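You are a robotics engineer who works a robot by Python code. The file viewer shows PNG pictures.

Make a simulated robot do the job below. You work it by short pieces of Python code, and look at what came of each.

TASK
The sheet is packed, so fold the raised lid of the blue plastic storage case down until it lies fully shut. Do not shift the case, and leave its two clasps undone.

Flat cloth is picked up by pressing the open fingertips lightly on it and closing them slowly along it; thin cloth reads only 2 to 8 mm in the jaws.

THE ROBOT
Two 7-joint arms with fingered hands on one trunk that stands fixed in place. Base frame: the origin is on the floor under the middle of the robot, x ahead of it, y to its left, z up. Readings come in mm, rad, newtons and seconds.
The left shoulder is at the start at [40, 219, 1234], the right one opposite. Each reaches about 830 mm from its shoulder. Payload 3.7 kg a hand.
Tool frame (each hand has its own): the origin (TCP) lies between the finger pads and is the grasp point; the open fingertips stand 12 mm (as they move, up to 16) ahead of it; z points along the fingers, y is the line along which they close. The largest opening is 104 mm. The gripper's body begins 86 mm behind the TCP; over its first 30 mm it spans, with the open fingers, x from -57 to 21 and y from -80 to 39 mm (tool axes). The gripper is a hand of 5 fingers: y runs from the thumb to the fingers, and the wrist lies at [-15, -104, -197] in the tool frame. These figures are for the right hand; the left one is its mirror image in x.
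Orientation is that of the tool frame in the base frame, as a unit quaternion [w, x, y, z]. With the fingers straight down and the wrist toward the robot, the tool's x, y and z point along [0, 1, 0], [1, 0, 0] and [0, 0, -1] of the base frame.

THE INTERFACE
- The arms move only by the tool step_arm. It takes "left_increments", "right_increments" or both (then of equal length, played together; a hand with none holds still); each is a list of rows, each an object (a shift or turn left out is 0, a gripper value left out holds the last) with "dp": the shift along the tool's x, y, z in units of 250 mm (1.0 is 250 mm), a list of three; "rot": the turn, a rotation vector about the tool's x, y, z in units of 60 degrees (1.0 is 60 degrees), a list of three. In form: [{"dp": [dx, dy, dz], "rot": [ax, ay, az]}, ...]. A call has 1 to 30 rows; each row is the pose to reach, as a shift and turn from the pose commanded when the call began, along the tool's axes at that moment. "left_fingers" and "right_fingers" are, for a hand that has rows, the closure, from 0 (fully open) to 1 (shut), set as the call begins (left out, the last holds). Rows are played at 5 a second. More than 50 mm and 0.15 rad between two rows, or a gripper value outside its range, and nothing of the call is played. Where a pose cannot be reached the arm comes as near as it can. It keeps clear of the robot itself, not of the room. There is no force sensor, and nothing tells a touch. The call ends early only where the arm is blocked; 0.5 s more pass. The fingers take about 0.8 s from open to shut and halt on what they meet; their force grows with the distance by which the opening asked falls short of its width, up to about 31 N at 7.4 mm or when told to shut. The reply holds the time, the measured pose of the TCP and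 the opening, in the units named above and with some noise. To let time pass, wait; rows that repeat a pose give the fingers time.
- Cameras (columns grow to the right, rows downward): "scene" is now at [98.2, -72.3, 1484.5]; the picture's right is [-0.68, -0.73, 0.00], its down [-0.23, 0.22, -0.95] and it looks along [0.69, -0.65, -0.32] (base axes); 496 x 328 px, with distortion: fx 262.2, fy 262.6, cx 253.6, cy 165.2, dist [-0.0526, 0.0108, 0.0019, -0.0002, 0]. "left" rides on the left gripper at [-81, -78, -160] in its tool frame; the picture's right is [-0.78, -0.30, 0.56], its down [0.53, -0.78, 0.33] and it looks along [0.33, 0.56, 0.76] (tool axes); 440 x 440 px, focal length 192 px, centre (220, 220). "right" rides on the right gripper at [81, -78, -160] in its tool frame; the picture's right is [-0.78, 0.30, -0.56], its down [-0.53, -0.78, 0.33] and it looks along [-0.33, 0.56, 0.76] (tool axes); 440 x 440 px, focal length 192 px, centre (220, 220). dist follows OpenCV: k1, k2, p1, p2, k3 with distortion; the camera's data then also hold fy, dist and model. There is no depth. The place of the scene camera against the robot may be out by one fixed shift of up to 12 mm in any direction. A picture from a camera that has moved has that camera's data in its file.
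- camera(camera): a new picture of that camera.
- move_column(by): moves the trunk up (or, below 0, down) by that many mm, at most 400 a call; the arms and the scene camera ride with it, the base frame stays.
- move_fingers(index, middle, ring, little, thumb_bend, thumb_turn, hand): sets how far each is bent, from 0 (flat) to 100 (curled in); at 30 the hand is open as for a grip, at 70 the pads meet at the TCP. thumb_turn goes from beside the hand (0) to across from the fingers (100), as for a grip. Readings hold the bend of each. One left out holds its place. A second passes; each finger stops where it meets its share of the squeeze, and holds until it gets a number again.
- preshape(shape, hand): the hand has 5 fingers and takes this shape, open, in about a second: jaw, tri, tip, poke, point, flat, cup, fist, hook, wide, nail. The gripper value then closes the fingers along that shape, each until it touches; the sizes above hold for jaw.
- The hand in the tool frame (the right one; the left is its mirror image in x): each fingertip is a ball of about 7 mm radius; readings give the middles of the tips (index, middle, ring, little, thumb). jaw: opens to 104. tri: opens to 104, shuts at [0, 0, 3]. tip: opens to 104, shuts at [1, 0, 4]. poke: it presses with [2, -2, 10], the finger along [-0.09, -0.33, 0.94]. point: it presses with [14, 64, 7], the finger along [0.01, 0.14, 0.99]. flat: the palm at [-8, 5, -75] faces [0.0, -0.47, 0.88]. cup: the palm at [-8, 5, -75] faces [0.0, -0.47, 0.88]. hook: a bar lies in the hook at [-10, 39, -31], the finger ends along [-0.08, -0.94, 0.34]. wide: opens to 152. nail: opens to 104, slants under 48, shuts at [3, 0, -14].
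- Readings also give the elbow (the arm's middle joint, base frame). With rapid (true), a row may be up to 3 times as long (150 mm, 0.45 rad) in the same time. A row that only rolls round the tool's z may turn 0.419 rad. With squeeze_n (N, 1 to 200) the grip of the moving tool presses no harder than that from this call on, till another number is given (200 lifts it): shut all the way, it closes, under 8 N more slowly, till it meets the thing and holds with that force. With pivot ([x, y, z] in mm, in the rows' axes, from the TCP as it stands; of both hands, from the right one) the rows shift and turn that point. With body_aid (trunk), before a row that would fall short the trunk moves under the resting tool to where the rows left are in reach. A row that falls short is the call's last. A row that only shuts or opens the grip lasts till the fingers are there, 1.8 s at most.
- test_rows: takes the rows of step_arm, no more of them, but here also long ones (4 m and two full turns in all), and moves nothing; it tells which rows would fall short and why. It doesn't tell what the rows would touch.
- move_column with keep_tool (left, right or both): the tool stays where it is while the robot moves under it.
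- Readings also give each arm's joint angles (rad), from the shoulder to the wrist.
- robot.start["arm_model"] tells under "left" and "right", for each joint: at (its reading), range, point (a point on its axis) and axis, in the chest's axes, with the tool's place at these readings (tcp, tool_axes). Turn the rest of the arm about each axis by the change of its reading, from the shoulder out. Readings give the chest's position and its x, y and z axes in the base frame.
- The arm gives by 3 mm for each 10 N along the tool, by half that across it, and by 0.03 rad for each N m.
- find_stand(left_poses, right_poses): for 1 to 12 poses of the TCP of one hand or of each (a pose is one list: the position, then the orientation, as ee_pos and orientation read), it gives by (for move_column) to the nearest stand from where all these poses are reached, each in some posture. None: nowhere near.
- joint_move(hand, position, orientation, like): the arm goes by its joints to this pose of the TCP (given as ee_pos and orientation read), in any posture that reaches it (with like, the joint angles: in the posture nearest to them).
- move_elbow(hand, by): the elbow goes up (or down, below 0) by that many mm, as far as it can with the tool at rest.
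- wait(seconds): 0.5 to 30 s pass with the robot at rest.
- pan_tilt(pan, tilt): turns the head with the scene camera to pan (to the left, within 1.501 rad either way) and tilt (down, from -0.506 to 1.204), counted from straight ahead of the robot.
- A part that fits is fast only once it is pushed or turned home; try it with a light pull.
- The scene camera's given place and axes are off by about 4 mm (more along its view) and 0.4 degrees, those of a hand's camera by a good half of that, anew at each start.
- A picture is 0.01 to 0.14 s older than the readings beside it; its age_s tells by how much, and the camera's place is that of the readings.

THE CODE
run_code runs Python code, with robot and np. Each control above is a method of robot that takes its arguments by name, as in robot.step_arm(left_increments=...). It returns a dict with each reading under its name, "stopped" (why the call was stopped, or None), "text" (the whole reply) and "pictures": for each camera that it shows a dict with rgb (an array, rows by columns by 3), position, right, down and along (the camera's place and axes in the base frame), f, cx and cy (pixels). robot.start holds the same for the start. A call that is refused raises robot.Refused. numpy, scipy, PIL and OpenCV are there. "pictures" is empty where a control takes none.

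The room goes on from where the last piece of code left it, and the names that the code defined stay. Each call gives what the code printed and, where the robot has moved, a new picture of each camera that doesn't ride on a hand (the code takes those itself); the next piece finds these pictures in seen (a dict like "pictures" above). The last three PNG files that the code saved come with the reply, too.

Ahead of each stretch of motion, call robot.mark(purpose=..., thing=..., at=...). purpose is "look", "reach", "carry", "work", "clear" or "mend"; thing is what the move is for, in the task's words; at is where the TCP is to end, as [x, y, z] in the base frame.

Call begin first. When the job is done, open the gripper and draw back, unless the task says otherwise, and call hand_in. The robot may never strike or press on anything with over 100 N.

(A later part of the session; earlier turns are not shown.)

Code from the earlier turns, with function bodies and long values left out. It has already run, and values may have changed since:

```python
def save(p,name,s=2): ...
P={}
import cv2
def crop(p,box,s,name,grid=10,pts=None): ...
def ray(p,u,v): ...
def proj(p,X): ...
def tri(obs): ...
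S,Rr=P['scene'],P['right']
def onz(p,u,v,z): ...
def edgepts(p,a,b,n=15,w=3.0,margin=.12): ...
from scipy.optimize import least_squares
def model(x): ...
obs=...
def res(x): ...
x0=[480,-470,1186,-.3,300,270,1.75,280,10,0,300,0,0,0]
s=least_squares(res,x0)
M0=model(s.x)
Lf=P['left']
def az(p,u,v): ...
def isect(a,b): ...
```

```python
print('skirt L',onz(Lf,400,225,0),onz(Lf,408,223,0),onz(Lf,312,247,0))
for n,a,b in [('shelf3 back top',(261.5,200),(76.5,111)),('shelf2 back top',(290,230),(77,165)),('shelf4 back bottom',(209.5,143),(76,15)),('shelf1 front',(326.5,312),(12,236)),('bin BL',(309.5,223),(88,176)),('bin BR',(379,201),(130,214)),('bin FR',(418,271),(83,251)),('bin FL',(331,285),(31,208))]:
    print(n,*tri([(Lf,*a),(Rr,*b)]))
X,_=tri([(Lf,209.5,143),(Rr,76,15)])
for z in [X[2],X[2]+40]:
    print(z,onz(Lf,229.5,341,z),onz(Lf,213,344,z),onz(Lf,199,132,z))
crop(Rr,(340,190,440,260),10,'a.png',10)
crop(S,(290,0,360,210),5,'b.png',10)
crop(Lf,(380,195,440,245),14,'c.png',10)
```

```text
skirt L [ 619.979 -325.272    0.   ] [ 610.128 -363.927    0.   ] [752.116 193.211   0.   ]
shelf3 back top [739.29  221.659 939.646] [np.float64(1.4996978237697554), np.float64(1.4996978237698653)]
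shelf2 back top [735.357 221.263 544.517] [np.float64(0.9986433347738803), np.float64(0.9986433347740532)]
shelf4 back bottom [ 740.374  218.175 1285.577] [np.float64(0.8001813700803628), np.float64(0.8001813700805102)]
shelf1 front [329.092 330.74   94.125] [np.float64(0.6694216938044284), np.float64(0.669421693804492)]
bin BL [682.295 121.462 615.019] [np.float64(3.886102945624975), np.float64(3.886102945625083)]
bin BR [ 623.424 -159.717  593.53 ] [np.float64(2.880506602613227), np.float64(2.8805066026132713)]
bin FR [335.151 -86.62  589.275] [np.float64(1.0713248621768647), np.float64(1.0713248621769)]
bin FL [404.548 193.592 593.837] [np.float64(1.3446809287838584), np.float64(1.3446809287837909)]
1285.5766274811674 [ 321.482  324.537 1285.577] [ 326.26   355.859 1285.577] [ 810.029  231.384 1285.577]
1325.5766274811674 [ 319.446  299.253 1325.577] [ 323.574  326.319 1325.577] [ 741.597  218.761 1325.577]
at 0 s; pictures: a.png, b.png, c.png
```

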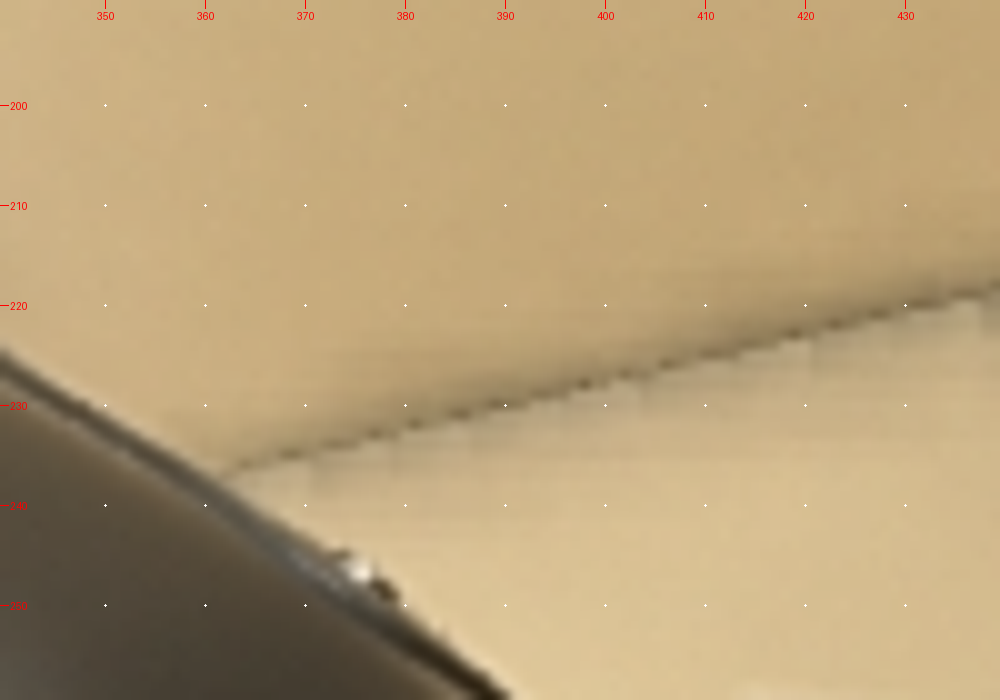

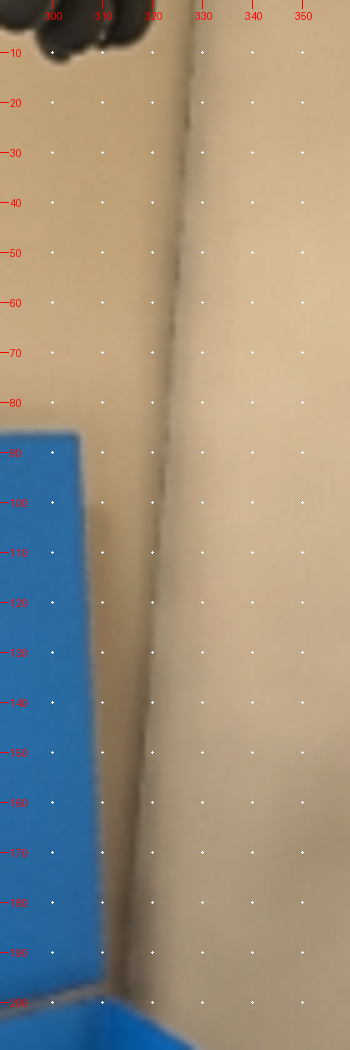

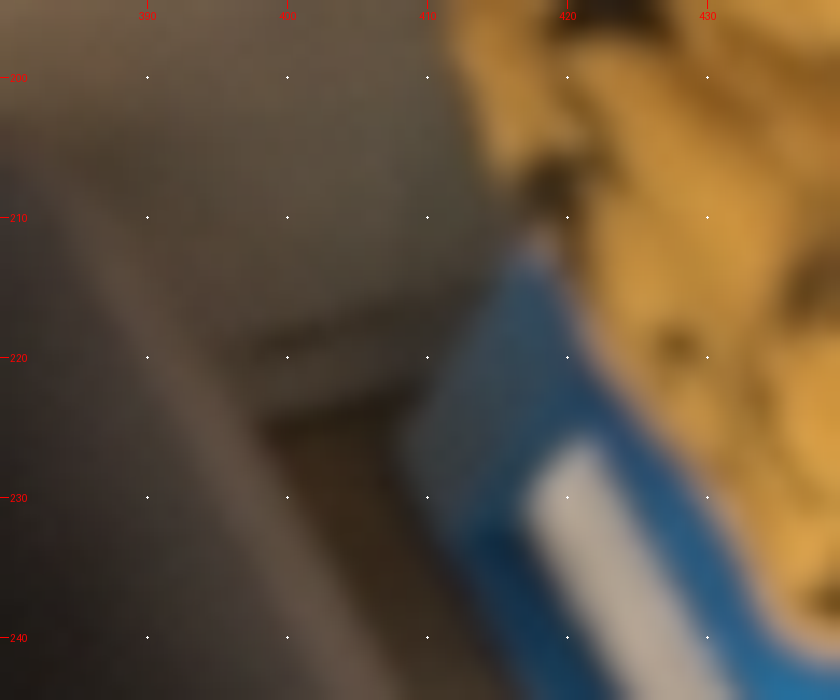

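```python
from scipy.spatial.transform import Rotation as Rot
AM=robot.start['arm_model']['right']; CH=np.array(robot.start['chest position'])
def fk(q,pts=False):
    R=np.eye(3);t=np.zeros(3);J=[]
    for i in range(7):
        a=np.array(AM['axis'][i]);a=a/np.linalg.norm(a);p=np.array(AM['point'][i])
        J.append(R@p+t+CH)
        Ri=Rot.from_rotvec(a*(q[i]-AM['at'][i])).as_matrix()
        t=R@(p-Ri@p)+t;R=R@Ri
    X=R@np.array(AM['tcp'])+t+CH; Rt=R@np.array(AM['tool_axes']).T
    return (X,Rt,np.array(J)) if pts else (X,Rt)
rng_=np.array(AM['range']);q0=np.array(AM['at'])
def ik(X,R,qi,w=2.0):
    def f(q):
        x,r=fk(q); return np.r_[x-X,200*Rot.from_matrix(r.T@R).as_rotvec(),w*(q-qi)]
    s=least_squares(f,np.clip(qi,rng_[:,0]+.021,rng_[:,1]-.021),bounds=(rng_[:,0]+.02,rng_[:,1]-.02))
    return s.x,np.linalg.norm(s.fun[:6])
yaw=s.x[3]; U=np.array([np.cos(yaw),np.sin(yaw),0]);V=np.array([-U[1],U[0],0]);Z=np.array([0,0,1.])
H=np.array([489.07,-471.3,1181.5])+U*8+Z*4
def lidax(th):
    th=np.radians(th); return -U*np.cos(th)+Z*np.sin(th), U*np.sin(th)+Z*np.cos(th)
def toolR(th,delta,psi):
    r,n=lidax(th); R=np.c_[np.cross(n,-r),n,-r]
    return R@Rot.from_euler('y',psi,degrees=True).as_matrix()@Rot.from_euler('x',delta,degrees=True).as_matrix()
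def getpose(r):
    q=r['right_orientation']; return np.array(r['right_ee_pos'],float),Rot.from_quat([q[1],q[2],q[3],q[0]]).as_matrix()
def rows_from(X0,R0,poses):
    return [dict(dp=(R0.T@(X-X0)/250).tolist(),rot=(Rot.from_matrix(R0.T@R).as_rotvec()/np.radians(60)).tolist()) for X,R in poses]
X0,R0=getpose(robot.start)
print(toolR(0,30,20))
for sv,psi_e,de in [(0,0,30),(0,20,30),(0,35,30),(0,35,45),(0,20,45),(-70,0,30),(-70,20,30),(-110,0,30),(-110,15,30),(-110,0,45)]:
    q=q0.copy();out=[];poses=[]
    for k,th in enumerate(np.linspace(100,0,11)):
        f=k/10; r,n=lidax(th); X=H+V*sv+r*280+n*5; R=toolR(th,-40+(de+40)*f,psi_e*f); poses.append((X,R))
        q,e=ik(X,R,q); out.append(round(e,1))
    print(sv,psi_e,de,out,q,fk(q,1)[2][3])
    t=robot.test_rows(right_increments=rows_from(X0,R0,poses)); print('   ',t['text'][:400])
```

```text
[[-0.066  0.499  0.864]
 [ 0.998  0.033  0.057]
 [ 0.     0.866 -0.5  ]]
0 0 30 [np.float64(0.0), np.float64(0.0), np.float64(0.0), np.float64(0.0), np.float64(0.0), np.float64(0.1), np.float64(0.0), np.float64(24.1), np.float64(50.3), np.float64(65.9), np.float64(85.2)] [ 2.947  2.546 -1.369  2.493  1.692 -1.577 -0.019] [ -11.709 -412.823  989.31 ]
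    right hand would fall short: row 8, 9, 10, 11 (row 8: joint 4 at its end (1 is at the shoulder); short by 31.0 mm and 0.035 rad; the last pose is in reach with the trunk moved by -250.0 mm; with body_aid the robot looks for a place from which the rows are in reach)
right fingertips at the last pose, as now bent (base frame): [[259.0, -398.0, 1240.0], [255.0, -414.0, 1241.0], [247.0, -430.0, 1243.0
0 20 30 [np.float64(0.0), np.float64(0.0), np.float64(0.0), np.float64(0.0), np.float64(0.0), np.float64(0.0), np.float64(0.0), np.float64(0.0), np.float64(15.3), np.float64(20.5), np.float64(14.3)] [ 0.392  0.326  1.794  2.493  1.785 -1.987 -0.267] [ 149.449 -338.642  961.813]
    right hand would fall short: row 9, 10, 11 (row 9: joint 4 at its end (1 is at the shoulder); short by 36.0 mm and 0.052 rad; the last pose is in reach with the trunk moved by -150.0 mm; with body_aid the robot looks for a place from which the rows are in reach)
right fingertips at the last pose, as now bent (base frame): [[258.0, -386.0, 1240.0], [260.0, -403.0, 1241.0], [258.0, -420.0, 1243.0], 
0 35 30 [np.float64(0.0), np.float64(0.0), np.float64(0.0), np.float64(0.0), np.float64(0.0), np.float64(0.0), np.float64(0.0), np.float64(0.0), np.float64(0.0), np.float64(0.0), np.float64(0.0)] [ 0.359  0.367  1.702  2.376  1.899 -1.987 -0.255] [ 140.013 -350.923  963.905]
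    every row is in reach
right fingertips at the last pose, as now bent (base frame): [[255.0, -379.0, 1240.0], [261.0, -394.0, 1241.0], [263.0, -411.0, 1243.0], [252.0, -431.0, 1250.0], [200.0, -403.0, 1139.0]]
0 35 45 [np.float64(0.0), np.float64(0.0), np.float64(0.0), np.float64(0.0), np.float64(0.0), np.float64(0.0), np.float64(0.0), np.float64(0.0), np.float64(0.0), np.float64(0.0), np.float64(0.0)] [ 0.212  0.547  1.594  2.395  1.861 -1.987 -0.127] [  95.391 -400.597  980.556]
    every row is in reach
right fingertips at the last pose, as now bent (base frame): [[265.0, -375.0, 1230.0], [272.0, -391.0, 1230.0], [275.0, -408.0, 1233.0], [266.0, -427.0, 1245.0], [188.0, -407.0, 1148.0]]
0 20 45 [np.float64(0.0), np.float64(0.0), np.float64(0.0), np.float64(0.0), np.float64(0.0), np.float64(0.1), np.float64(0.0), np.float64(0.0), np.float64(0.0), np.float64(12.0), np.float64(22.2)] [ 2.947  2.546 -1.446  2.493  1.791 -1.654 -0.048] [ -10.189 -413.031  989.155]
    right hand would fall short: row 10, 11 (row 10: joint 4, 6 at its end (1 is at the shoulder); short by 30.0 mm and 0.035 rad; the last pose is in reach with the trunk moved by -100.0 mm; with body_aid the robot looks for a place from which the rows are in reach)
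right fingertips at the last pose, as now bent (base frame): [[269.0, -386.0, 1230.0], [272.0, -403.0, 1230.0], [270.0, -420.0, 1233.0],
-70 0 30 [np.float64(0.0), np.float64(0.0), np.float64(0.0), np.float64(0.0), np.float64(0.0), np.float64(0.0), np.float64(0.0), np.float64(0.0), np.float64(8.9), np.float64(19.5), np.float64(18.4)] [ 0.433  0.382  1.901  2.493  1.532 -1.987 -0.391] [ 155.585 -354.319  971.84 ]
    right hand would fall short: row 9, 10, 11 (row 9: joint 4, 6 at its end (1 is at the shoulder); short by 11.0 mm and 0.017 rad; the last pose is in reach with the trunk moved by -150.0 mm; with body_aid the robot looks for a place from which the rows are in reach)
right fingertips at the last pose, as now bent (base frame): [[239.0, -465.0, 1240.0], [236.0, -481.0, 1241.0], [227.0, -497.0, 1243.0
-70 20 30 [np.float64(0.0), np.float64(0.0), np.float64(0.0), np.float64(0.0), np.float64(0.0), np.float64(0.0), np.float64(0.0), np.float64(0.0), np.float64(0.0), np.float64(0.0), np.float64(0.0)] [ 0.342  0.445  1.829  2.32   1.731 -1.987 -0.35 ] [ 129.345 -372.52   971.726]
    every row is in reach
right fingertips at the last pose, as now bent (base frame): [[238.0, -454.0, 1240.0], [241.0, -470.0, 1241.0], [238.0, -488.0, 1243.0], [222.0, -504.0, 1251.0], [179.0, -464.0, 1139.0]]
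-110 0 30 [np.float64(0.0), np.float64(0.0), np.float64(0.0), np.float64(0.0), np.float64(0.0), np.float64(0.0), np.float64(0.0), np.float64(0.0), np.float64(0.0), np.float64(0.0), np.float64(0.0)] [ 0.436  0.431  1.9    2.451  1.45  -1.987 -0.43 ] [ 153.558 -368.261  978.608]
    every row is in reach
right fingertips at the last pose, as now bent (base frame): [[228.0, -503.0, 1240.0], [224.0, -520.0, 1241.0], [216.0, -535.0, 1243.0], [195.0, -545.0, 1251.0], [169.0, -492.0, 1139.0]]
-110 15 30 [np.float64(0.0), np.float64(0.0), np.float64(0.0), np.float64(0.0), np.float64(0.0), np.float64(0.0), np.float64(0.0), np.float64(0.0), np.float64(0.0), np.float64(0.0), np.float64(0.0)] [ 0.335  0.499  1.863  2.241  1.647 -1.987 -0.419] [ 124.221 -387.227  979.164]
    every row is in reach
right fingertips at the last pose, as now bent (base frame): [[228.0, -495.0, 1240.0], [229.0, -512.0, 1241.0], [225.0, -529.0, 1243.0], [207.0, -543.0, 1251.0], [168.0, -500.0, 1140.0]]
-110 0 45 [np.float64(0.0), np.float64(0.0), np.float64(0.0), np.float64(0.0), np.float64(0.1), np.float64(0.0), np.float64(0.0), np.float64(0.0), np.float64(0.0), np.float64(0.1), np.float64(15.9)] [ 2.947  2.546 -1.319  2.432  1.492 -1.712 -0.086] [ -12.694 -412.636  989.374]
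    every row is in reach
right fingertips at the last pose, as now bent (base frame): [[239.0, -506.0, 1231.0], [236.0, -523.0, 1231.0], [228.0, -539.0, 1233.0], [210.0, -549.0, 1245.0], [157.0, -489.0, 1148.0]]
at 0 s; pictures: scene
```

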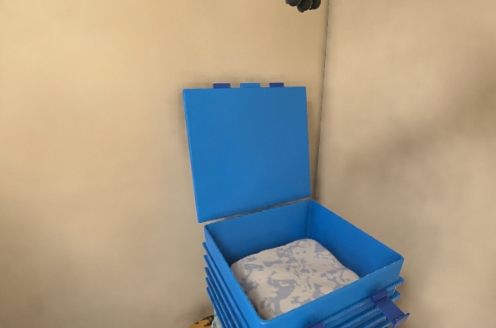

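```python
def ik_sw(X,R,qi,el):
    def f(q):
        x,r,J=fk(q,1); return np.r_[x-X,200*Rot.from_matrix(r.T@R).as_rotvec(),0.05*(J[3]-el)]
    s=least_squares(f,np.clip(qi,rng_[:,0]+.021,rng_[:,1]-.021),bounds=(rng_[:,0]+.02,rng_[:,1]-.02),max_nfev=60)
    return s.x,np.linalg.norm(s.fun[:6])
SH=CH+np.array(AM['point'][1])
def wrist(X,R): return X+R@np.array([-15,-104,-197.])
# analytic look at the elbow circle: wrist bend, for each swivel
l1=np.linalg.norm(np.array(AM['point'][3])-np.array(AM['point'][1]));l2=np.linalg.norm(np.array(AM['point'][5])-np.array(AM['point'][3]))
Rt0=np.array(AM['tool_axes']).T; ax7=Rt0.T@np.array(AM['axis'][6]); print(l1,l2,ax7,Rt0.T@(np.array(AM['point'][5])-np.array(AM['tcp'])))
def circle(X,R,sh=SH):
    W=wrist(X,R);d=np.linalg.norm(W-sh);e=(W-sh)/d;a=(l1*l1-l2*l2+d*d)/2/d;h=np.sqrt(max(l1*l1-a*a,0))
    e1=Z-e*(e@Z);e1/=np.linalg.norm(e1);e2=np.cross(e,e1);out=[]
    for sw in range(0,360,20):
        E=sh+e*a+h*(e1*np.cos(np.radians(sw))+e2*np.sin(np.radians(sw)))
        b=np.arccos(((W-E)/l2)@(-(R@ax7)*np.sign(-(ax7[2]))))
        out.append((sw,E.round(),round(b,2)))
    return W,d,out
for sv,psi,de in [(0,35,30),(0,35,60),(-110,15,30),(-110,15,60),(-110,0,75)]:
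    r,n=lidax(0);X=H+V*sv+r*285+n*5;R=toolR(0,de,psi);W,d,o=circle(X,R)
    print(sv,psi,de,W,d); print('   ',[(a,b.tolist(),float(c)) for a,b,c in o if c<2.1])
for n,a,b in [('orange BL',(414,190),(152,210)),]:
    print(n,*tri([(Lf,*a),(Rr,*b)]))
for z in [1000,950,900]: print(z,onz(Rr,111,277,z),onz(Rr,170,335,z),onz(Rr,122,266,z))
for z in [850,750]: print(z,onz(Rr,75,270,z),onz(Rr,148,346,z))
print(onz(Rr,131,290,1138),onz(Rr,138,297,1138))
```

```text
317.86258037082627 293.44972312135513 [-0.     0.602  0.799] [ -14.975 -104.462 -197.252]
0 35 30 [  17.167 -479.68  1198.933] 264.7565408055054
    [(0, [23.0, -414.0, 1485.0], 1.78), (20, [-70.0, -404.0, 1469.0], 1.49), (40, [-152.0, -390.0, 1421.0], 1.21), (60, [-212.0, -374.0, 1349.0], 0.98), (80, [-243.0, -359.0, 1260.0], 0.83), (100, [-242.0, -346.0, 1166.0], 0.8), (120, [-208.0, -337.0, 1077.0], 0.91), (140, [-147.0, -332.0, 1005.0], 1.11), (160, [-64.0, -333.0, 958.0], 1.37), (180, [30.0, -339.0, 942.0], 1.66), (200, [123.0, -350.0, 958.0], 1.96), (340, [117.0, -421.0, 1469.0], 2.09)]
0 35 60 [  49.398 -468.729 1309.107] 261.0285210465507
    [(0, [43.0, -293.0, 1544.0], 1.42), (20, [-51.0, -301.0, 1528.0], 1.14), (40, [-133.0, -318.0, 1482.0], 0.9), (60, [-193.0, -340.0, 1412.0], 0.75), (80, [-225.0, -367.0, 1326.0], 0.74), (100, [-224.0, -394.0, 1234.0], 0.88), (120, [-191.0, -418.0, 1148.0], 1.11), (140, [-129.0, -437.0, 1078.0], 1.38), (160, [-46.0, -447.0, 1032.0], 1.68), (180, [49.0, -449.0, 1016.0], 1.99), (320, [221.0, -305.0, 1482.0], 2.03), (340, [138.0, -295.0, 1528.0], 1.72)]
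-110 15 30 [ -30.515 -509.681 1198.933] 301.98439607278016
    [(0, [-8.0, -419.0, 1477.0], 1.76), (20, [-96.0, -395.0, 1461.0], 1.45), (40, [-172.0, -371.0, 1416.0], 1.16), (60, [-227.0, -349.0, 1346.0], 0.91), (80, [-255.0, -331.0, 1260.0], 0.73), (100, [-253.0, -320.0, 1168.0], 0.68), (120, [-220.0, -318.0, 1083.0], 0.79), (140, [-160.0, -324.0, 1013.0], 1.01), (160, [-82.0, -337.0, 967.0], 1.29), (180, [7.0, -357.0, 951.0], 1.58), (200, [94.0, -380.0, 967.0], 1.89), (340, [80.0, -439.0, 1461.0], 2.07)]
-110 15 60 [   3.517 -510.414 1309.107] 303.3990989976745
    [(0, [27.0, -324.0, 1535.0], 1.33), (20, [-63.0, -317.0, 1519.0], 1.05), (40, [-143.0, -318.0, 1475.0], 0.8), (60, [-204.0, -327.0, 1406.0], 0.66), (80, [-238.0, -344.0, 1323.0], 0.67), (100, [-241.0, -366.0, 1234.0], 0.83), (120, [-212.0, -391.0, 1150.0], 1.08), (140, [-156.0, -415.0, 1082.0], 1.37), (160, [-78.0, -437.0, 1037.0], 1.67), (180, [11.0, -452.0, 1022.0], 1.98), (320, [194.0, -361.0, 1475.0], 1.95), (340, [117.0, -340.0, 1519.0], 1.63)]
-110 0 75 [  42.764 -471.542 1353.87 ] 279.4512275959209
    [(0, [41.0, -254.0, 1551.0], 0.95), (20, [-51.0, -262.0, 1536.0], 0.67), (40, [-133.0, -283.0, 1494.0], 0.48), (60, [-193.0, -314.0, 1429.0], 0.49), (80, [-225.0, -351.0, 1348.0], 0.69), (100, [-225.0, -391.0, 1263.0], 0.98), (120, [-192.0, -428.0, 1183.0], 1.29), (140, [-131.0, -459.0, 1118.0], 1.61), (160, [-50.0, -478.0, 1075.0], 1.93), (300, [276.0, -310.0, 1429.0], 1.9), (320, [215.0, -280.0, 1494.0], 1.58), (340, [134.0, -261.0, 1536.0], 1.26)]
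orange BL [ 580.354 -223.379  777.339] [np.float64(40.25494644846427), np.float64(40.25494644846423)]
1000 [ 225.34  -243.315 1000.   ] [ 138.218 -504.589 1000.   ] [ 268.895 -253.597 1000.   ]
950 [ 232.099 -245.396  950.   ] [ 138.915 -524.85   950.   ] [ 278.685 -256.394  950.   ]
900 [ 238.858 -247.477  900.   ] [ 139.612 -545.111  900.   ] [ 288.474 -259.19   900.   ]
850 [ 218.593 -133.84   850.   ] [  82.34  -498.243  850.   ]
750 [ 229.    -124.681  750.   ] [  77.061 -531.036  750.   ]
[ 198.021 -297.835 1138.   ] [ 189.541 -322.893 1138.   ]
at 0 s; pictures: none, as the robot has not moved
```

```python
def ik_up(X,R,qi,w=1.0):
    # stay near last posture, keep off limits, elbow high
    def f(q):
        x,r,J=fk(q,1)
        lim=np.maximum(0,.25-(rng_[:,1]-q))+np.maximum(0,.25-(q-rng_[:,0]))
        return np.r_[x-X,200*Rot.from_matrix(r.T@R).as_rotvec(),w*(q-qi),8*lim,0.01*max(0,1450-J[3][2])]
    s=least_squares(f,np.clip(qi,rng_[:,0]+.011,rng_[:,1]-.011),bounds=(rng_[:,0]+.01,rng_[:,1]-.01),max_nfev=80)
    return s.x,np.linalg.norm(s.fun[:6])
for sv,psi_s,psi_e,ds,de in [(0,0,40,-45,25),(0,15,40,-45,15),(-110,0,20,-45,25),(-110,0,25,-45,15),(-70,0,30,-45,20)]:
    q=q0.copy();poses=[];print(sv,psi_s,psi_e,ds,de)
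    for k,th in enumerate(np.linspace(100,0,6)):
        f=k/5; r,n=lidax(th); X=H+V*sv+r*280+n*5; R=toolR(th,ds+(de-ds)*f,psi_s+(psi_e-psi_s)*f); poses.append((X,R))
        q,e=ik_up(X,R,q); J=fk(q,1)[2]; print('  ',th,round(e,1),q,J[3].round(),J[5].round())
    t=robot.test_rows(right_increments=rows_from(X0,R0,poses)); print('   ',t['text'][:700])
print(t.keys())
```

```text
0 0 40 -45 25
   100.0 0.0 [-0.151  2.242  0.516  1.32   1.664 -0.819  0.506] [  89. -461. 1435.] [ 353. -447. 1562.]
   80.0 0.0 [ 0.416  2.229  0.074  1.736  1.646 -0.704  0.766] [ -20. -469. 1422.] [ 247. -433. 1539.]
   60.0 0.0 [ 0.96   2.339 -0.402  2.087  1.753 -0.476  0.77 ] [-125. -452. 1374.] [ 148. -432. 1480.]
   40.0 0.1 [ 1.545  2.419 -0.883  2.336  2.059 -0.407  0.29 ] [-186. -440. 1254.] [  73. -446. 1390.]
   20.0 0.4 [ 2.416  2.556 -1.404  2.411  2.122 -0.873 -0.158] [-130. -410. 1048.] [  33. -470. 1285.]
   0.0 39.2 [ 2.002  2.556 -1.723  2.185  2.852 -0.901 -1.326] [-188. -410. 1127.] [  68. -533. 1203.]
    every row is in reach
right fingertips at the last pose, as now bent (base frame): [[249.0, -378.0, 1243.0], [257.0, -393.0, 1243.0], [261.0, -410.0, 1245.0], [250.0, -431.0, 1251.0], [205.0, -404.0, 1137.0]]
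0 15 40 -45 15
   100.0 0.0 [-0.12   2.219  0.471  1.32   1.73  -0.779  0.694] [  82. -466. 1431.] [ 348. -463. 1556.]
   80.0 0.0 [ 0.486  2.254 -0.07   1.755  1.751 -0.538  0.862] [ -35. -465. 1421.] [ 240. -452. 1524.]
   60.0 0.0 [ 1.019  2.349 -0.533  2.111  1.816 -0.298  0.78 ] [-134. -452. 1363.] [ 145. -450. 1456.]
   40.0 0.1 [ 1.636  2.427 -1.035  2.355  2.233 -0.28   0.089] [-188. -439. 1231.] [  74. -457. 1361.]
   20.0 12.0 [ 2.957  2.556 -1.534  2.391  1.931 -1.21  -0.012] [  -6. -411.  987.] [  38. -478. 1269.]
   0.0 53.2 [ 2.176  2.556 -1.819  2.127  2.852 -0.961 -1.359] [-165. -410. 1087.] [  80. -543. 1179.]
    every row is in reach
right fingertips at the last pose, as now bent (base frame): [[241.0, -382.0, 1247.0], [248.0, -397.0, 1247.0], [252.0, -414.0, 1249.0], [241.0, -435.0, 1252.0], [214.0, -400.0, 1134.0]]
-110 0 20 -45 25
   100.0 0.0 [-0.115  2.159  0.431  1.066  1.929 -0.814  0.066] [  80. -478. 1415.] [ 322. -553. 1562.]
   80.0 0.0 [ 0.519  2.252 -0.19   1.512  2.048 -0.615  0.193] [ -40. -467. 1416.] [ 218. -531. 1541.]
   60.0 0.0 [ 1.036  2.354 -0.583  1.86   2.108 -0.507  0.148] [-137. -451. 1360.] [ 120. -517. 1485.]
   40.0 0.1 [ 1.579  2.455 -0.947  2.108  2.174 -0.537 -0.083] [-194. -432. 1245.] [  42. -512. 1400.]
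   20.0 0.2 [ 2.401  2.556 -1.282  2.217  2.    -0.977 -0.262] [-135. -410. 1052.] [  -8. -517. 1294.]
   0.0 44.5 [ 2.957  2.556 -1.357  2.048  1.924 -1.607 -0.485] [ -10. -410.  987.] [ -22. -565. 1236.]
    every row is in reach
right fingertips at the last pose, as now bent (base frame): [[223.0, -492.0, 1243.0], [225.0, -509.0, 1243.0], [223.0, -526.0, 1245.0], [206.0, -542.0, 1251.0], [173.0, -502.0, 1137.0]]
-110 0 25 -45 15
   100.0 0.0 [-0.115  2.159  0.431  1.066  1.929 -0.814  0.066] [  80. -478. 1415.] [ 322. -553. 1562.]
   80.0 0.0 [ 0.544  2.264 -0.237  1.541  2.059 -0.551  0.205] [ -46. -466. 1416.] [ 215. -531. 1533.]
   60.0 0.0 [ 1.082  2.361 -0.649  1.898  2.123 -0.407  0.14 ] [-143. -450. 1351.] [ 117. -519. 1469.]
   40.0 0.1 [ 1.639  2.477 -1.047  2.133  2.313 -0.422 -0.238] [-198. -428. 1229.] [  40. -518. 1375.]
   20.0 0.4 [ 2.831  2.556 -1.374  2.194  1.903 -1.2   -0.256] [ -40. -410.  995.] [  -6. -529. 1262.]
   0.0 57.9 [ 2.957  2.556 -1.416  1.885  2.1   -1.574 -0.656] [  -9. -410.  987.] [ -12. -605. 1206.]
    every row is in reach
right fingertips at the last pose, as now bent (base frame): [[213.0, -491.0, 1247.0], [216.0, -508.0, 1248.0], [215.0, -525.0, 1249.0], [199.0, -543.0, 1252.0], [183.0, -502.0, 1134.0]]
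-70 0 30 -45 20
   100.0 0.0 [-0.107  2.186  0.438  1.18   1.829 -0.8    0.236] [  79. -473. 1422.] [ 334. -515. 1562.]
   80.0 0.0 [ 0.513  2.267 -0.148  1.621  1.904 -0.585  0.422] [ -41. -464. 1420.] [ 227. -496. 1537.]
   60.0 0.0 [ 1.048  2.354 -0.562  1.971  1.971 -0.441  0.381] [-138. -451. 1358.] [ 128. -487. 1475.]
   40.0 0.1 [ 1.618  2.456 -0.983  2.209  2.189 -0.446 -0.017] [-194. -432. 1235.] [  51. -491. 1384.]
   20.0 0.2 [ 2.693  2.556 -1.382  2.278  1.965 -1.116 -0.181] [ -72. -410. 1009.] [   6. -506. 1275.]
   0.0 55.8 [ 2.957  2.556 -1.457  2.024  2.083 -1.584 -0.53 ] [  -8. -411.  987.] [   6. -575. 1230.]
    every row is in reach
right fingertips at the last pose, as now bent (base frame): [[228.0, -450.0, 1245.0], [233.0, -467.0, 1246.0], [233.0, -484.0, 1247.0], [219.0, -503.0, 1252.0], [189.0, -466.0, 1135.0]]
dict_keys(['stopped', 'text', 'every row is in reach', 'right fingertips at the last pose, as now bent (base frame)', 'pictures'])
at 0 s; pictures: scene
```

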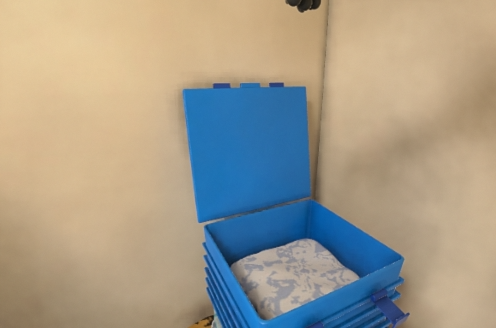

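```python
def ik_el(X,R,qi,el,we=.03):
    def f(q):
        x,r,J=fk(q,1)
        lim=np.maximum(0,.15-(rng_[:,1]-q))+np.maximum(0,.15-(q-rng_[:,0]))
        return np.r_[x-X,200*Rot.from_matrix(r.T@R).as_rotvec(),.5*(q-qi),15*lim,we*(J[3]-el)]
    s=least_squares(f,np.clip(qi,rng_[:,0]+.011,rng_[:,1]-.011),bounds=(rng_[:,0]+.01,rng_[:,1]-.01),max_nfev=80)
    return s.x,np.linalg.norm(s.fun[:6])
for sv,psi_s,psi_e,ps,pe in [(0,0,35,55,55),(0,0,45,55,45),(0,15,45,55,50),(-110,0,20,55,55)]:
    q=q0.copy();q2=q0.copy();poses=[];print(sv,psi_s,psi_e,ps,pe)
    for k,th in enumerate(np.linspace(100,0,11)):
        f=k/10; r,n=lidax(th); X=H+V*sv+r*280+n*5; R=toolR(th,ps+(pe-ps)*f-th,psi_s+(psi_e-psi_s)*f); poses.append((X,R))
        q,e=ik_el(X,R,q,np.array([40,-470,1430])); J=fk(q,1)[2]
        q2,e2=ik(X,R,q2); J2=fk(q2,1)[2]
        print('  ',th,round(e,1),q.round(2),J[3].round(),J[5].round(),'|',round(e2,1),q2.round(2),J2[3].round())
    t=robot.test_rows(right_increments=rows_from(X0,R0,poses)); print('   ',t['text'][:250])
```

```text
1.48  1.68 -0.86  0.59] [  45. -468. 1432.] [ 305. -440. 1566.] | 0.0 [-0.01  2.12  0.58  1.48  1.56 -0.97  0.6 ] [  60. -483. 1410.]
   80.0 0.0 [ 0.3   2.16  0.28  1.64  1.69 -0.91  0.64] [   6. -480. 1413.] [ 256. -436. 1561.] | 0.0 [ 0.16  2.01  0.57  1.64  1.54 -1.09  0.65] [  34. -501. 1380.]
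   70.0 0.1 [ 0.57  2.11  0.12  1.78  1.74 -0.95  0.66] [ -31. -490. 1385.] [ 208. -436. 1547.] | 0.0 [ 0.34  1.85  0.58  1.78  1.51 -1.24  0.67] [  24. -520. 1334.]
   60.0 0.2 [ 0.88  2.08 -0.1   1.92  1.8  -0.97  0.63] [ -65. -496. 1349.] [ 164. -439. 1524.] | 0.0 [ 0.47  1.65  0.65  1.92  1.49 -1.44  0.66] [  38. -534. 1277.]
   50.0 0.2 [ 1.2   2.11 -0.36  2.04  1.91 -0.96  0.54] [ -99. -494. 1310.] [ 124. -444. 1494.] | 0.0 [ 0.53  1.45  0.79  2.04  1.49 -1.65  0.63] [  65. -535. 1221.]
   40.0 0.3 [ 1.41  2.24 -0.6   2.15  2.09 -0.88  0.35] [-141. -475. 1283.] [  92. -451. 1459.] | 0.0 [ 0.55  1.27  0.95  2.15  1.55 -1.82  0.58] [  92. -526. 1175.]
   30.0 0.4 [ 1.45  2.44 -0.79  2.24  2.38 -0.76 -0.02] [-188. -435. 1278.] [  68. -459. 1419.] | 0.0 [ 0.55  1.11  1.1   2.24  1.63 -1.96  0.51] [ 114. -510. 1133.]
   20.0 0.5 [ 1.57  2.52 -0.97  2.3   2.48 -0.78 -0.28] [-207. -418. 1248.] [  52. -466. 1377.] | 0.0 [ 0.38  0.98  1.32  2.31  1.74 -1.99  0.39] [ 105. -493. 1089.]
   10.0 0.7 [ 1.71  2.56 -1.16  2.35  2.45 -0.84 -0.47] [-212. -409. 1208.] [  45. -472. 1335.] | 0.0 [ 0.23  0.84  1.46  2.36  1.83 -1.99  0.2 ] [  88. -468. 1044.]
   0.0 1.4 [ 2.01  2.56 -1.35  2.39  2.23 -1.02 -0.5 ] [-191. -410. 1132.] [  46. -474. 1293.] | 0.0 [ 0.11  0.68  1.53  2.39  1.85 -1.99 -0.04] [  69. -433. 1002.]
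    every row is in reach
right fingertips at the last pose, as now bent (base frame): [[271.0, -373.0, 1222.0], [278.0, -389.0, 1222.0], [281.0, -405.0, 1225.0], [274.0, -424.0, 1240.0], [182.0, -410.0, 1156.0]]
0 0 45 55 45
   100.0 0.1 [-0.13  2.26  0.46  1.32  1.7  -0.79  0.5 ] [  86. -457. 1441.] [ 353. -447. 1562.] | 0.1 [-0.19  2.21  0.6   1.32  1.61 -0.86  0.51] [  94. -467. 1426.]
   90.0 0.0 [ 0.09  2.21  0.36  1.5   1.67 -0.83  0.62] [  42. -469. 1431.] [ 303. -441. 1562.] | 0.0 [-0.    2.11  0.58  1.5   1.54 -0.96  0.63] [  58. -486. 1406.]
   80.0 0.1 [ 0.34  2.15  0.22  1.67  1.68 -0.86  0.69] [  -1. -481. 1410.] [ 252. -438. 1553.] | 0.0 [ 0.18  1.97  0.57  1.67  1.5  -1.07  0.69] [  34. -507. 1369.]
   70.0 0.1 [ 0.64  2.12  0.02  1.82  1.73 -0.85  0.7 ] [ -43. -489. 1380.] [ 202. -441. 1534.] | 0.0 [ 0.35  1.78  0.6   1.82  1.46 -1.23  0.71] [  30. -527. 1312.]
   60.0 0.2 [ 0.97  2.13 -0.25  1.96  1.84 -0.81  0.64] [ -84. -490. 1344.] [ 157. -447. 1507.] | 0.0 [ 0.46  1.55  0.72  1.96  1.43 -1.44  0.68] [  52. -536. 1247.]
   50.0 0.2 [ 1.23  2.24 -0.52  2.08  2.05 -0.71  0.44] [-131. -474. 1315.] [ 117. -456. 1472.] | 0.0 [ 0.49  1.34  0.89  2.08  1.47 -1.62  0.62] [  80. -531. 1190.]
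   40.0 0.3 [ 1.31  2.43 -0.74  2.17  2.5  -0.57 -0.03] [-179. -436. 1309.] [  86. -468. 1431.] | 0.0 [ 0.5   1.15  1.06  2.18  1.55 -1.76  0.54] [ 104. -516. 1142.]
   30.0 0.4 [ 1.46  2.5  -0.95  2.24  2.72 -0.62 -0.39] [-201. -421. 1274.] [  63. -480. 1387.] | 0.0 [ 0.5   0.99  1.21  2.24  1.66 -1.88  0.44] [ 124. -494. 1100.]
   20.0 0.5 [ 1.63  2.54 -1.15  2.27  2.75 -0.73 -0.63] [-210. -414. 1230.] [  50. -493. 1342.] | 0.0 [ 0.49  0.84  1.34  2.27  1.78 -1.99  0.3 ] [ 138. -467. 1063.]
   10.0 1.2 [ 1.79  2.56 -1.33  2.28  2.69 -0.86 -0.81] [-208. -410. 1186.] [  46. -504. 1298.] | 0.0 [ 0.34  0.71  1.47  2.28  1.9  -1.99  0.08] [ 118. -440. 1021.]
   0.0 4.1 [ 2.03  2.56 -1.51  2.26  2.5  -1.04 -0.87] [-187. -411. 1124.] [  52. -514. 1259.] | 0.0 [ 0.2   0.57  1.53  2.27  1.96 -1.99 -0.19] [  92. -408.  985.]
    every row is in reach
right fingertips at the last pose, as now bent (base frame): [[261.0, -368.0, 1230.0], [271.0, -383.0, 1230.0], [277.0, -399.0, 1233.0], [271.0, -419.0, 1245.0], [191.0, -414.0, 1148.0]]
0 15 45 55 50
   100.0 0.0 [-0.1   2.25  0.4   1.32  1.78 -0.74  0.68] [  79. -460. 1438.] [ 348. -463. 1556.] | 0.1 [-0.17  2.17  0.6   1.32  1.64 -0.84  0.7 ] [  89. -475. 1417.]
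   90.0 0.0 [ 0.14  2.2   0.27  1.48  1.82 -0.75  0.71] [  34. -472. 1428.] [ 297. -462. 1556.] | 0.0 [ 0.    2.05  0.59  1.48  1.61 -0.93  0.74] [  57. -495. 1391.]
   80.0 0.1 [ 0.4   2.16  0.11  1.63  1.88 -0.75  0.69] [ -11. -480. 1408.] [ 248. -465. 1546.] | 0.0 [ 0.18  1.9   0.59  1.63  1.58 -1.05  0.75] [  37. -515. 1349.]
   70.0 0.1 [ 0.68  2.16 -0.11  1.77  1.99 -0.73  0.61] [ -54. -484. 1383.] [ 201. -469. 1528.] | 0.0 [ 0.33  1.7   0.65  1.77  1.54 -1.22  0.72] [  38. -531. 1292.]
   60.0 0.2 [ 0.95  2.2  -0.35  1.9   2.17 -0.69  0.44] [ -96. -478. 1357.] [ 158. -475. 1502.] | 0.0 [ 0.42  1.5   0.78  1.9   1.53 -1.42  0.67] [  57. -536. 1233.]
   50.0 0.2 [ 1.1   2.34 -0.58  2.    2.52 -0.61  0.08] [-142. -454. 1346.] [ 122. -483. 1470.] | 0.0 [ 0.45  1.32  0.93  2.    1.57 -1.58  0.6 ] [  79. -530. 1183.]
   40.0 0.3 [ 1.26  2.41 -0.77  2.09  2.73 -0.64 -0.23] [-171. -440. 1318.] [  94. -491. 1433.] | 0.0 [ 0.45  1.16  1.08  2.09  1.65 -1.72  0.52] [  98. -517. 1141.]
   30.0 0.4 [ 1.46  2.44 -0.94  2.16  2.75 -0.74 -0.41] [-187. -436. 1274.] [  73. -499. 1394.] | 0.0 [ 0.45  1.02  1.21  2.16  1.74 -1.85  0.42] [ 113. -498. 1103.]
   20.0 0.5 [ 1.58  2.48 -1.11  2.21  2.77 -0.82 -0.62] [-200. -426. 1241.] [  60. -505. 1354.] | 0.0 [ 0.44  0.88  1.32  2.21  1.83 -1.96  0.29] [ 124. -476. 1068.]
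   10.0 0.5 [ 1.62  2.54 -1.27  2.25  2.8  -0.87 -0.89] [-211. -413. 1230.] [  54. -508. 1314.] | 0.0 [ 0.3   0.76  1.44  2.25  1.92 -1.99  0.09] [ 107. -452. 1030.]
   0.0 1.9 [ 1.71  2.56 -1.42  2.27  2.68 -0.92 -1.05] [-210. -410. 1202.] [  56. -509. 1276.] | 0.0 [ 0.15  0.63  1.5   2.28  1.95 -1.99 -0.17] [  80. -423.  995.]
    every row is in reach
right fingertips at the last pose, as now bent (base frame): [[264.0, -367.0, 1227.0], [274.0, -381.0, 1226.0], [280.0, -397.0, 1229.0], [275.0, -417.0, 1243.0], [188.0, -416.0, 1152.0]]
-110 0 20 55 55
   100.0 0.0 [-0.07  2.23  0.25  1.07  2.11 -0.73  0.01] [  74. -465. 1433.] [ 322. -553. 1562.] | 0.0 [-0.17  2.1   0.59  1.07  1.8  -0.88  0.09] [  87. -486. 1401.]
   90.0 0.0 [ 0.18  2.21  0.12  1.24  2.04 -0.78  0.11] [  27. -472. 1427.] [ 275. -543. 1567.] | 0.0 [ 0.04  2.01  0.54  1.24  1.69 -0.99  0.2 ] [  51. -501. 1381.]
   80.0 0.1 [ 0.43  2.19 -0.01  1.41  2.   -0.83  0.17] [ -17. -477. 1410.] [ 227. -535. 1563.] | 0.0 [ 0.26  1.89  0.53  1.41  1.59 -1.15  0.26] [  29. -516. 1346.]
   70.0 0.1 [ 0.69  2.18 -0.17  1.55  2.   -0.87  0.2 ] [ -59. -480. 1386.] [ 180. -529. 1550.] | 0.0 [ 0.46  1.73  0.57  1.55  1.48 -1.36  0.29] [  29. -530. 1298.]
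   60.0 0.2 [ 0.95  2.2  -0.35  1.69  2.04 -0.91  0.18] [ -97. -478. 1356.] [ 136. -526. 1529.] | 0.0 [ 0.57  1.55  0.71  1.69  1.39 -1.61  0.28] [  51. -536. 1248.]
   50.0 0.2 [ 1.16  2.29 -0.54  1.81  2.14 -0.89  0.08] [-137. -464. 1332.] [  96. -524. 1501.] | 0.0 [ 0.62  1.39  0.88  1.81  1.35 -1.83  0.25] [  76. -533. 1208.]
   40.0 0.3 [ 1.27  2.43 -0.72  1.92  2.32 -0.82 -0.1 ] [-176. -436. 1318.] [  62. -524. 1466.] | 0.0 [ 0.57  1.26  1.08  1.92  1.38 -1.99  0.21] [  91. -526. 1174.]
   30.0 0.4 [ 1.47  2.47 -0.87  2.01  2.32 -0.88 -0.2 ] [-195. -428. 1272.] [  35. -525. 1427.] | 0.0 [ 0.23  1.18  1.44  2.01  1.51 -1.99  0.18] [  67. -519. 1135.]
   20.0 0.5 [ 1.6   2.54 -1.02  2.08  2.35 -0.89 -0.36] [-212. -411. 1238.] [  15. -527. 1384.] | 0.0 [ 0.06  1.04  1.63  2.09  1.6  -1.99  0.09] [  49. -503. 1093.]
   10.0 0.7 [ 1.86  2.56 -1.16  2.14  2.21 -1.02 -0.4 ] [-205. -409. 1170.] [   4. -528. 1339.] | 0.0 [-0.01  0.89  1.71  2.14  1.66 -1.99 -0.05] [  36. -477. 1051.]
   0.0 0.9 [ 2.27  2.56 -1.31  2.18  1.98 -1.29 -0.41] [-156. -410. 1076.] [   0. -529. 1293.] | 0.0 [-0.04  0.73  1.73  2.18  1.66 -1.99 -0.24] [  30. -445. 1013.]
    every row is in reach
right fingertips at the last pose, as now bent (base frame): [[245.0, -491.0, 1222.0], [247.0, -508.0, 1222.0], [246.0, -525.0, 1226.0], [234.0, -541.0, 1240.0], [149.0, -503.0, 1156.0]]
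at 0 s; pictures: scene
```

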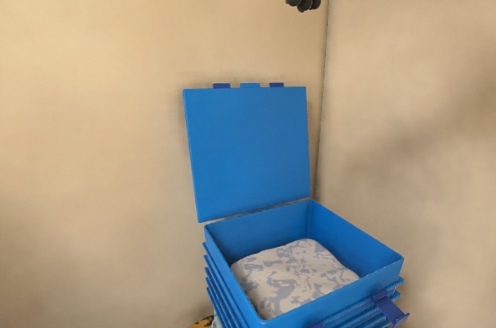

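```python
def onplane(p,u,v,X,n):
    o,d=ray(p,u,v); return o+d*((X-o)@n)/(d@n)
def toolpt(p,X,R,u,v,x): return R.T@(onplane(p,u,v,X+R[:,0]*x,R[:,0])-X)
tips=np.array(robot.start['right_fingertips']); print(proj(Rr,(R0@tips.T).T+X0))
for n,a,x in [('thumbIP',(200,305),9),('thumbMCP',(231,297),4),('thumbbase',(279,258),5),('idxDIP',(227.5,206),13),('idxPIP',(238,202),14),('idxMCP',(264,205),14)]:
    print(n,toolpt(Rr,X0,R0,*a,x))
crop(Rr,(175,175,305,340),7,'a.png',10,proj(Rr,(R0@tips.T).T+X0))
crop(S,(175,75,315,110),10,'b.png',10)
```

```text
[[227.961 211.192]
 [238.738 217.713]
 [250.494 223.735]
 [270.861 227.157]
 [195.613 318.072]]
thumbIP [  9.    -52.158 -14.561]
thumbMCP [  4.    -44.749 -45.639]
thumbbase [  5.    -22.919 -85.205]
idxDIP [13.    54.737 -6.706]
idxPIP [ 14.     47.438 -29.459]
idxMCP [ 14.     20.848 -71.435]
at 0 s; pictures: a.png, b.png
```

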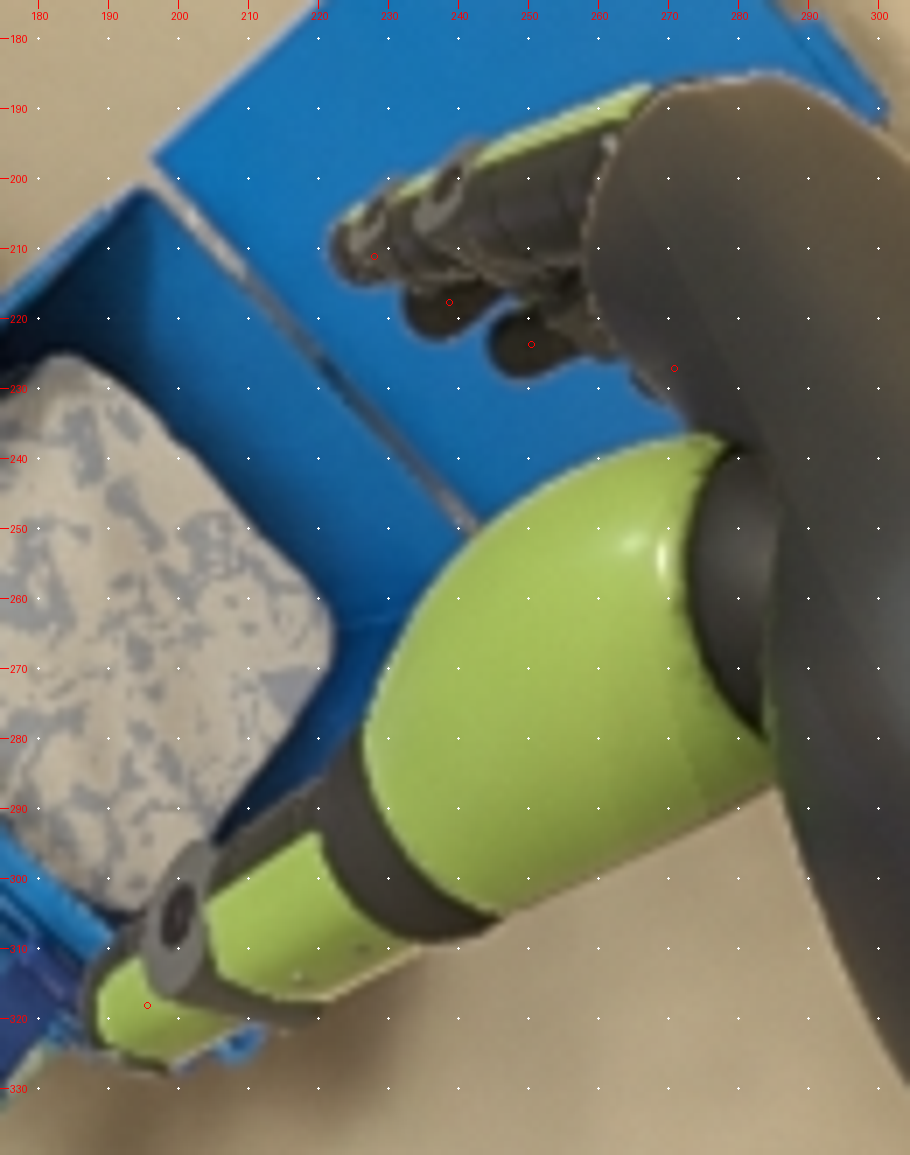

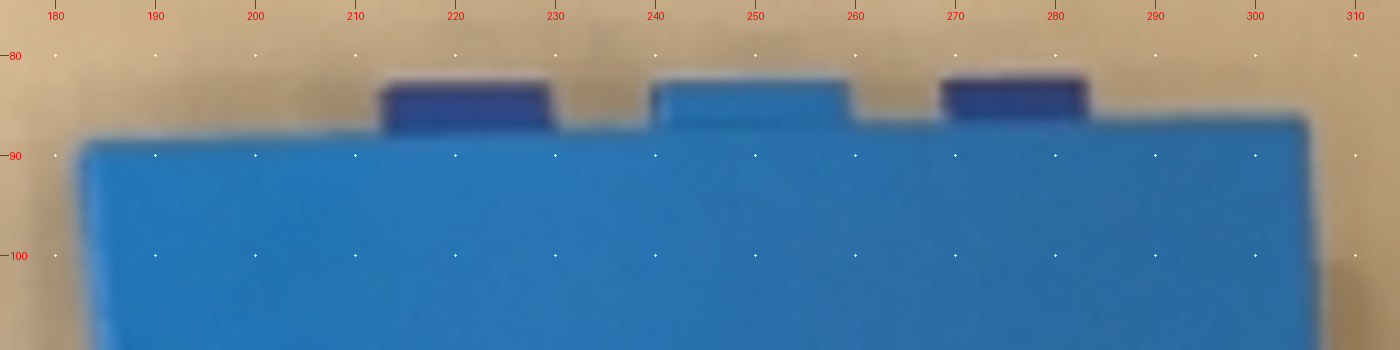

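```python
from scipy.spatial.transform import Slerp
def line(Xa,Ra,Xb,Rb,n):
    sl=Slerp([0,1],Rot.from_matrix([Ra,Rb]));out=[]
    for k in range(1,n+1):
        f=(1-np.cos(np.pi*k/n))/2; out.append((Xa+(Xb-Xa)*f,sl(f).as_matrix()))
    return out
CMD=[X0.copy(),R0.copy()]
def go(poses,**kw):
    r=robot.step_arm(right_increments=rows_from(CMD[0],CMD[1],poses),**kw)
    CMD[0],CMD[1]=poses[-1][0].copy(),poses[-1][1].copy()
    X,R=getpose(r)
    print('stopped',r['stopped'],'err',X-CMD[0],np.degrees(Rot.from_matrix(CMD[1].T@R).as_rotvec()))
    for k in ['time','right_ee_pos','right_gripper_width','right_bend','right_fingertips','right_joint angles','right_elbow','chest position']: print(k,r[k])
    return r
Xp=np.array([515,-479,1512.]);Rp=toolR(100,-40,0)
poses=line(X0,R0,Xp,Rp,14)
t=robot.test_rows(right_increments=rows_from(X0,R0,poses));print(t['text'])
q=q0.copy()
for X,R in poses: q,e=ik(X,R,q)
print('minnorm',q,fk(q,1)[2][3])
assert 'every row is in reach' in t['text']
robot.mark(purpose='reach',thing='raised lid of the blue plastic storage case',at=Xp.tolist())
r1=go(poses,right_fingers=0.55)
print(r1['text'])
R1=robot.camera(camera='right')['pictures']['right'];save(R1,'a.png',3)
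S1=robot.camera(camera='scene')['pictures']['scene'];save(S1,'b.png',3)
```

```text
every row is in reach
right fingertips at the last pose, as now bent (base frame): [[565.0, -487.0, 1540.0], [561.0, -503.0, 1539.0], [555.0, -519.0, 1543.0], [540.0, -530.0, 1558.0], [465.0, -464.0, 1482.0]]
minnorm [-0.162  2.328  0.639  1.126  1.82  -1.053  0.336] [  93.059 -440.747 1456.461]
stopped None err [ 0.7  0.  -0.6] [ 0.115  0.12  -0.297]
time 3.3
right_ee_pos [515.7, -479.0, 1511.4]
right_gripper_width 46.3
right_bend [52.0, 52.0, 52.0, 52.0, 52.0, 100.0]
right_fingertips [[5.8, 30.1, 4.6], [-11.3, 29.7, 4.7], [-26.6, 31.1, -0.4], [-42.3, 33.6, -11.7], [0.1, -30.4, 3.1]]
right_joint angles [-0.166, 2.328, 0.658, 1.121, 1.815, -1.065, 0.33]
right_elbow [93.5, -440.0, 1455.0]
chest position [2.0, -0.3, 1234.2]
time: 3.3
left_ee_pos: [385.9, 218.6, 1419.4]
left_orientation: [0.0, 0.707, 0.707, -0.001]
left_gripper_width: 103.6
left_shape: jaw
left_bend: [30.0, 30.0, 30.0, 30.0, 30.0, 97.0]
left_fingertips: [[-5.1, 58.7, 2.8], [10.6, 59.5, 3.8], [28.1, 60.9, 0.0], [42.9, 57.0, -18.4], [0.1, -59.3, 2.4]]
left_joint angles: [2.445, 0.792, -1.368, 1.613, 1.758, -1.925, 0.873]
left_elbow: [188.9, 432.0, 1420.1]
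right_ee_pos: [515.7, -479.0, 1511.4]
right_orientation: [0.206, 0.771, 0.582, 0.155]
right_gripper_width: 46.3
right_shape: jaw
right_bend: [52.0, 52.0, 52.0, 52.0, 52.0, 100.0]
right_fingertips: [[5.8, 30.1, 4.6], [-11.3, 29.7, 4.7], [-26.6, 31.1, -0.4], [-42.3, 33.6, -11.7], [0.1, -30.4, 3.1]]
right_joint angles: [-0.166, 2.328, 0.658, 1.121, 1.815, -1.065, 0.33]
right_elbow: [93.5, -440.0, 1455.0]
right joints allow a turn about the tool's z of: [1.222, -0.873]
trunk travel left (down, up): [-471.0, 0.0]
chest position: [2.0, -0.3, 1234.2]
chest axes: [[1.0, 0.0, -0.0015], [0.0, 1.0, 0.0007], [0.0015, -0.0007, 1.0]]
head pan, tilt: [-0.75, 0.323]
at 3 s; pictures: scene, a.png, b.png
```

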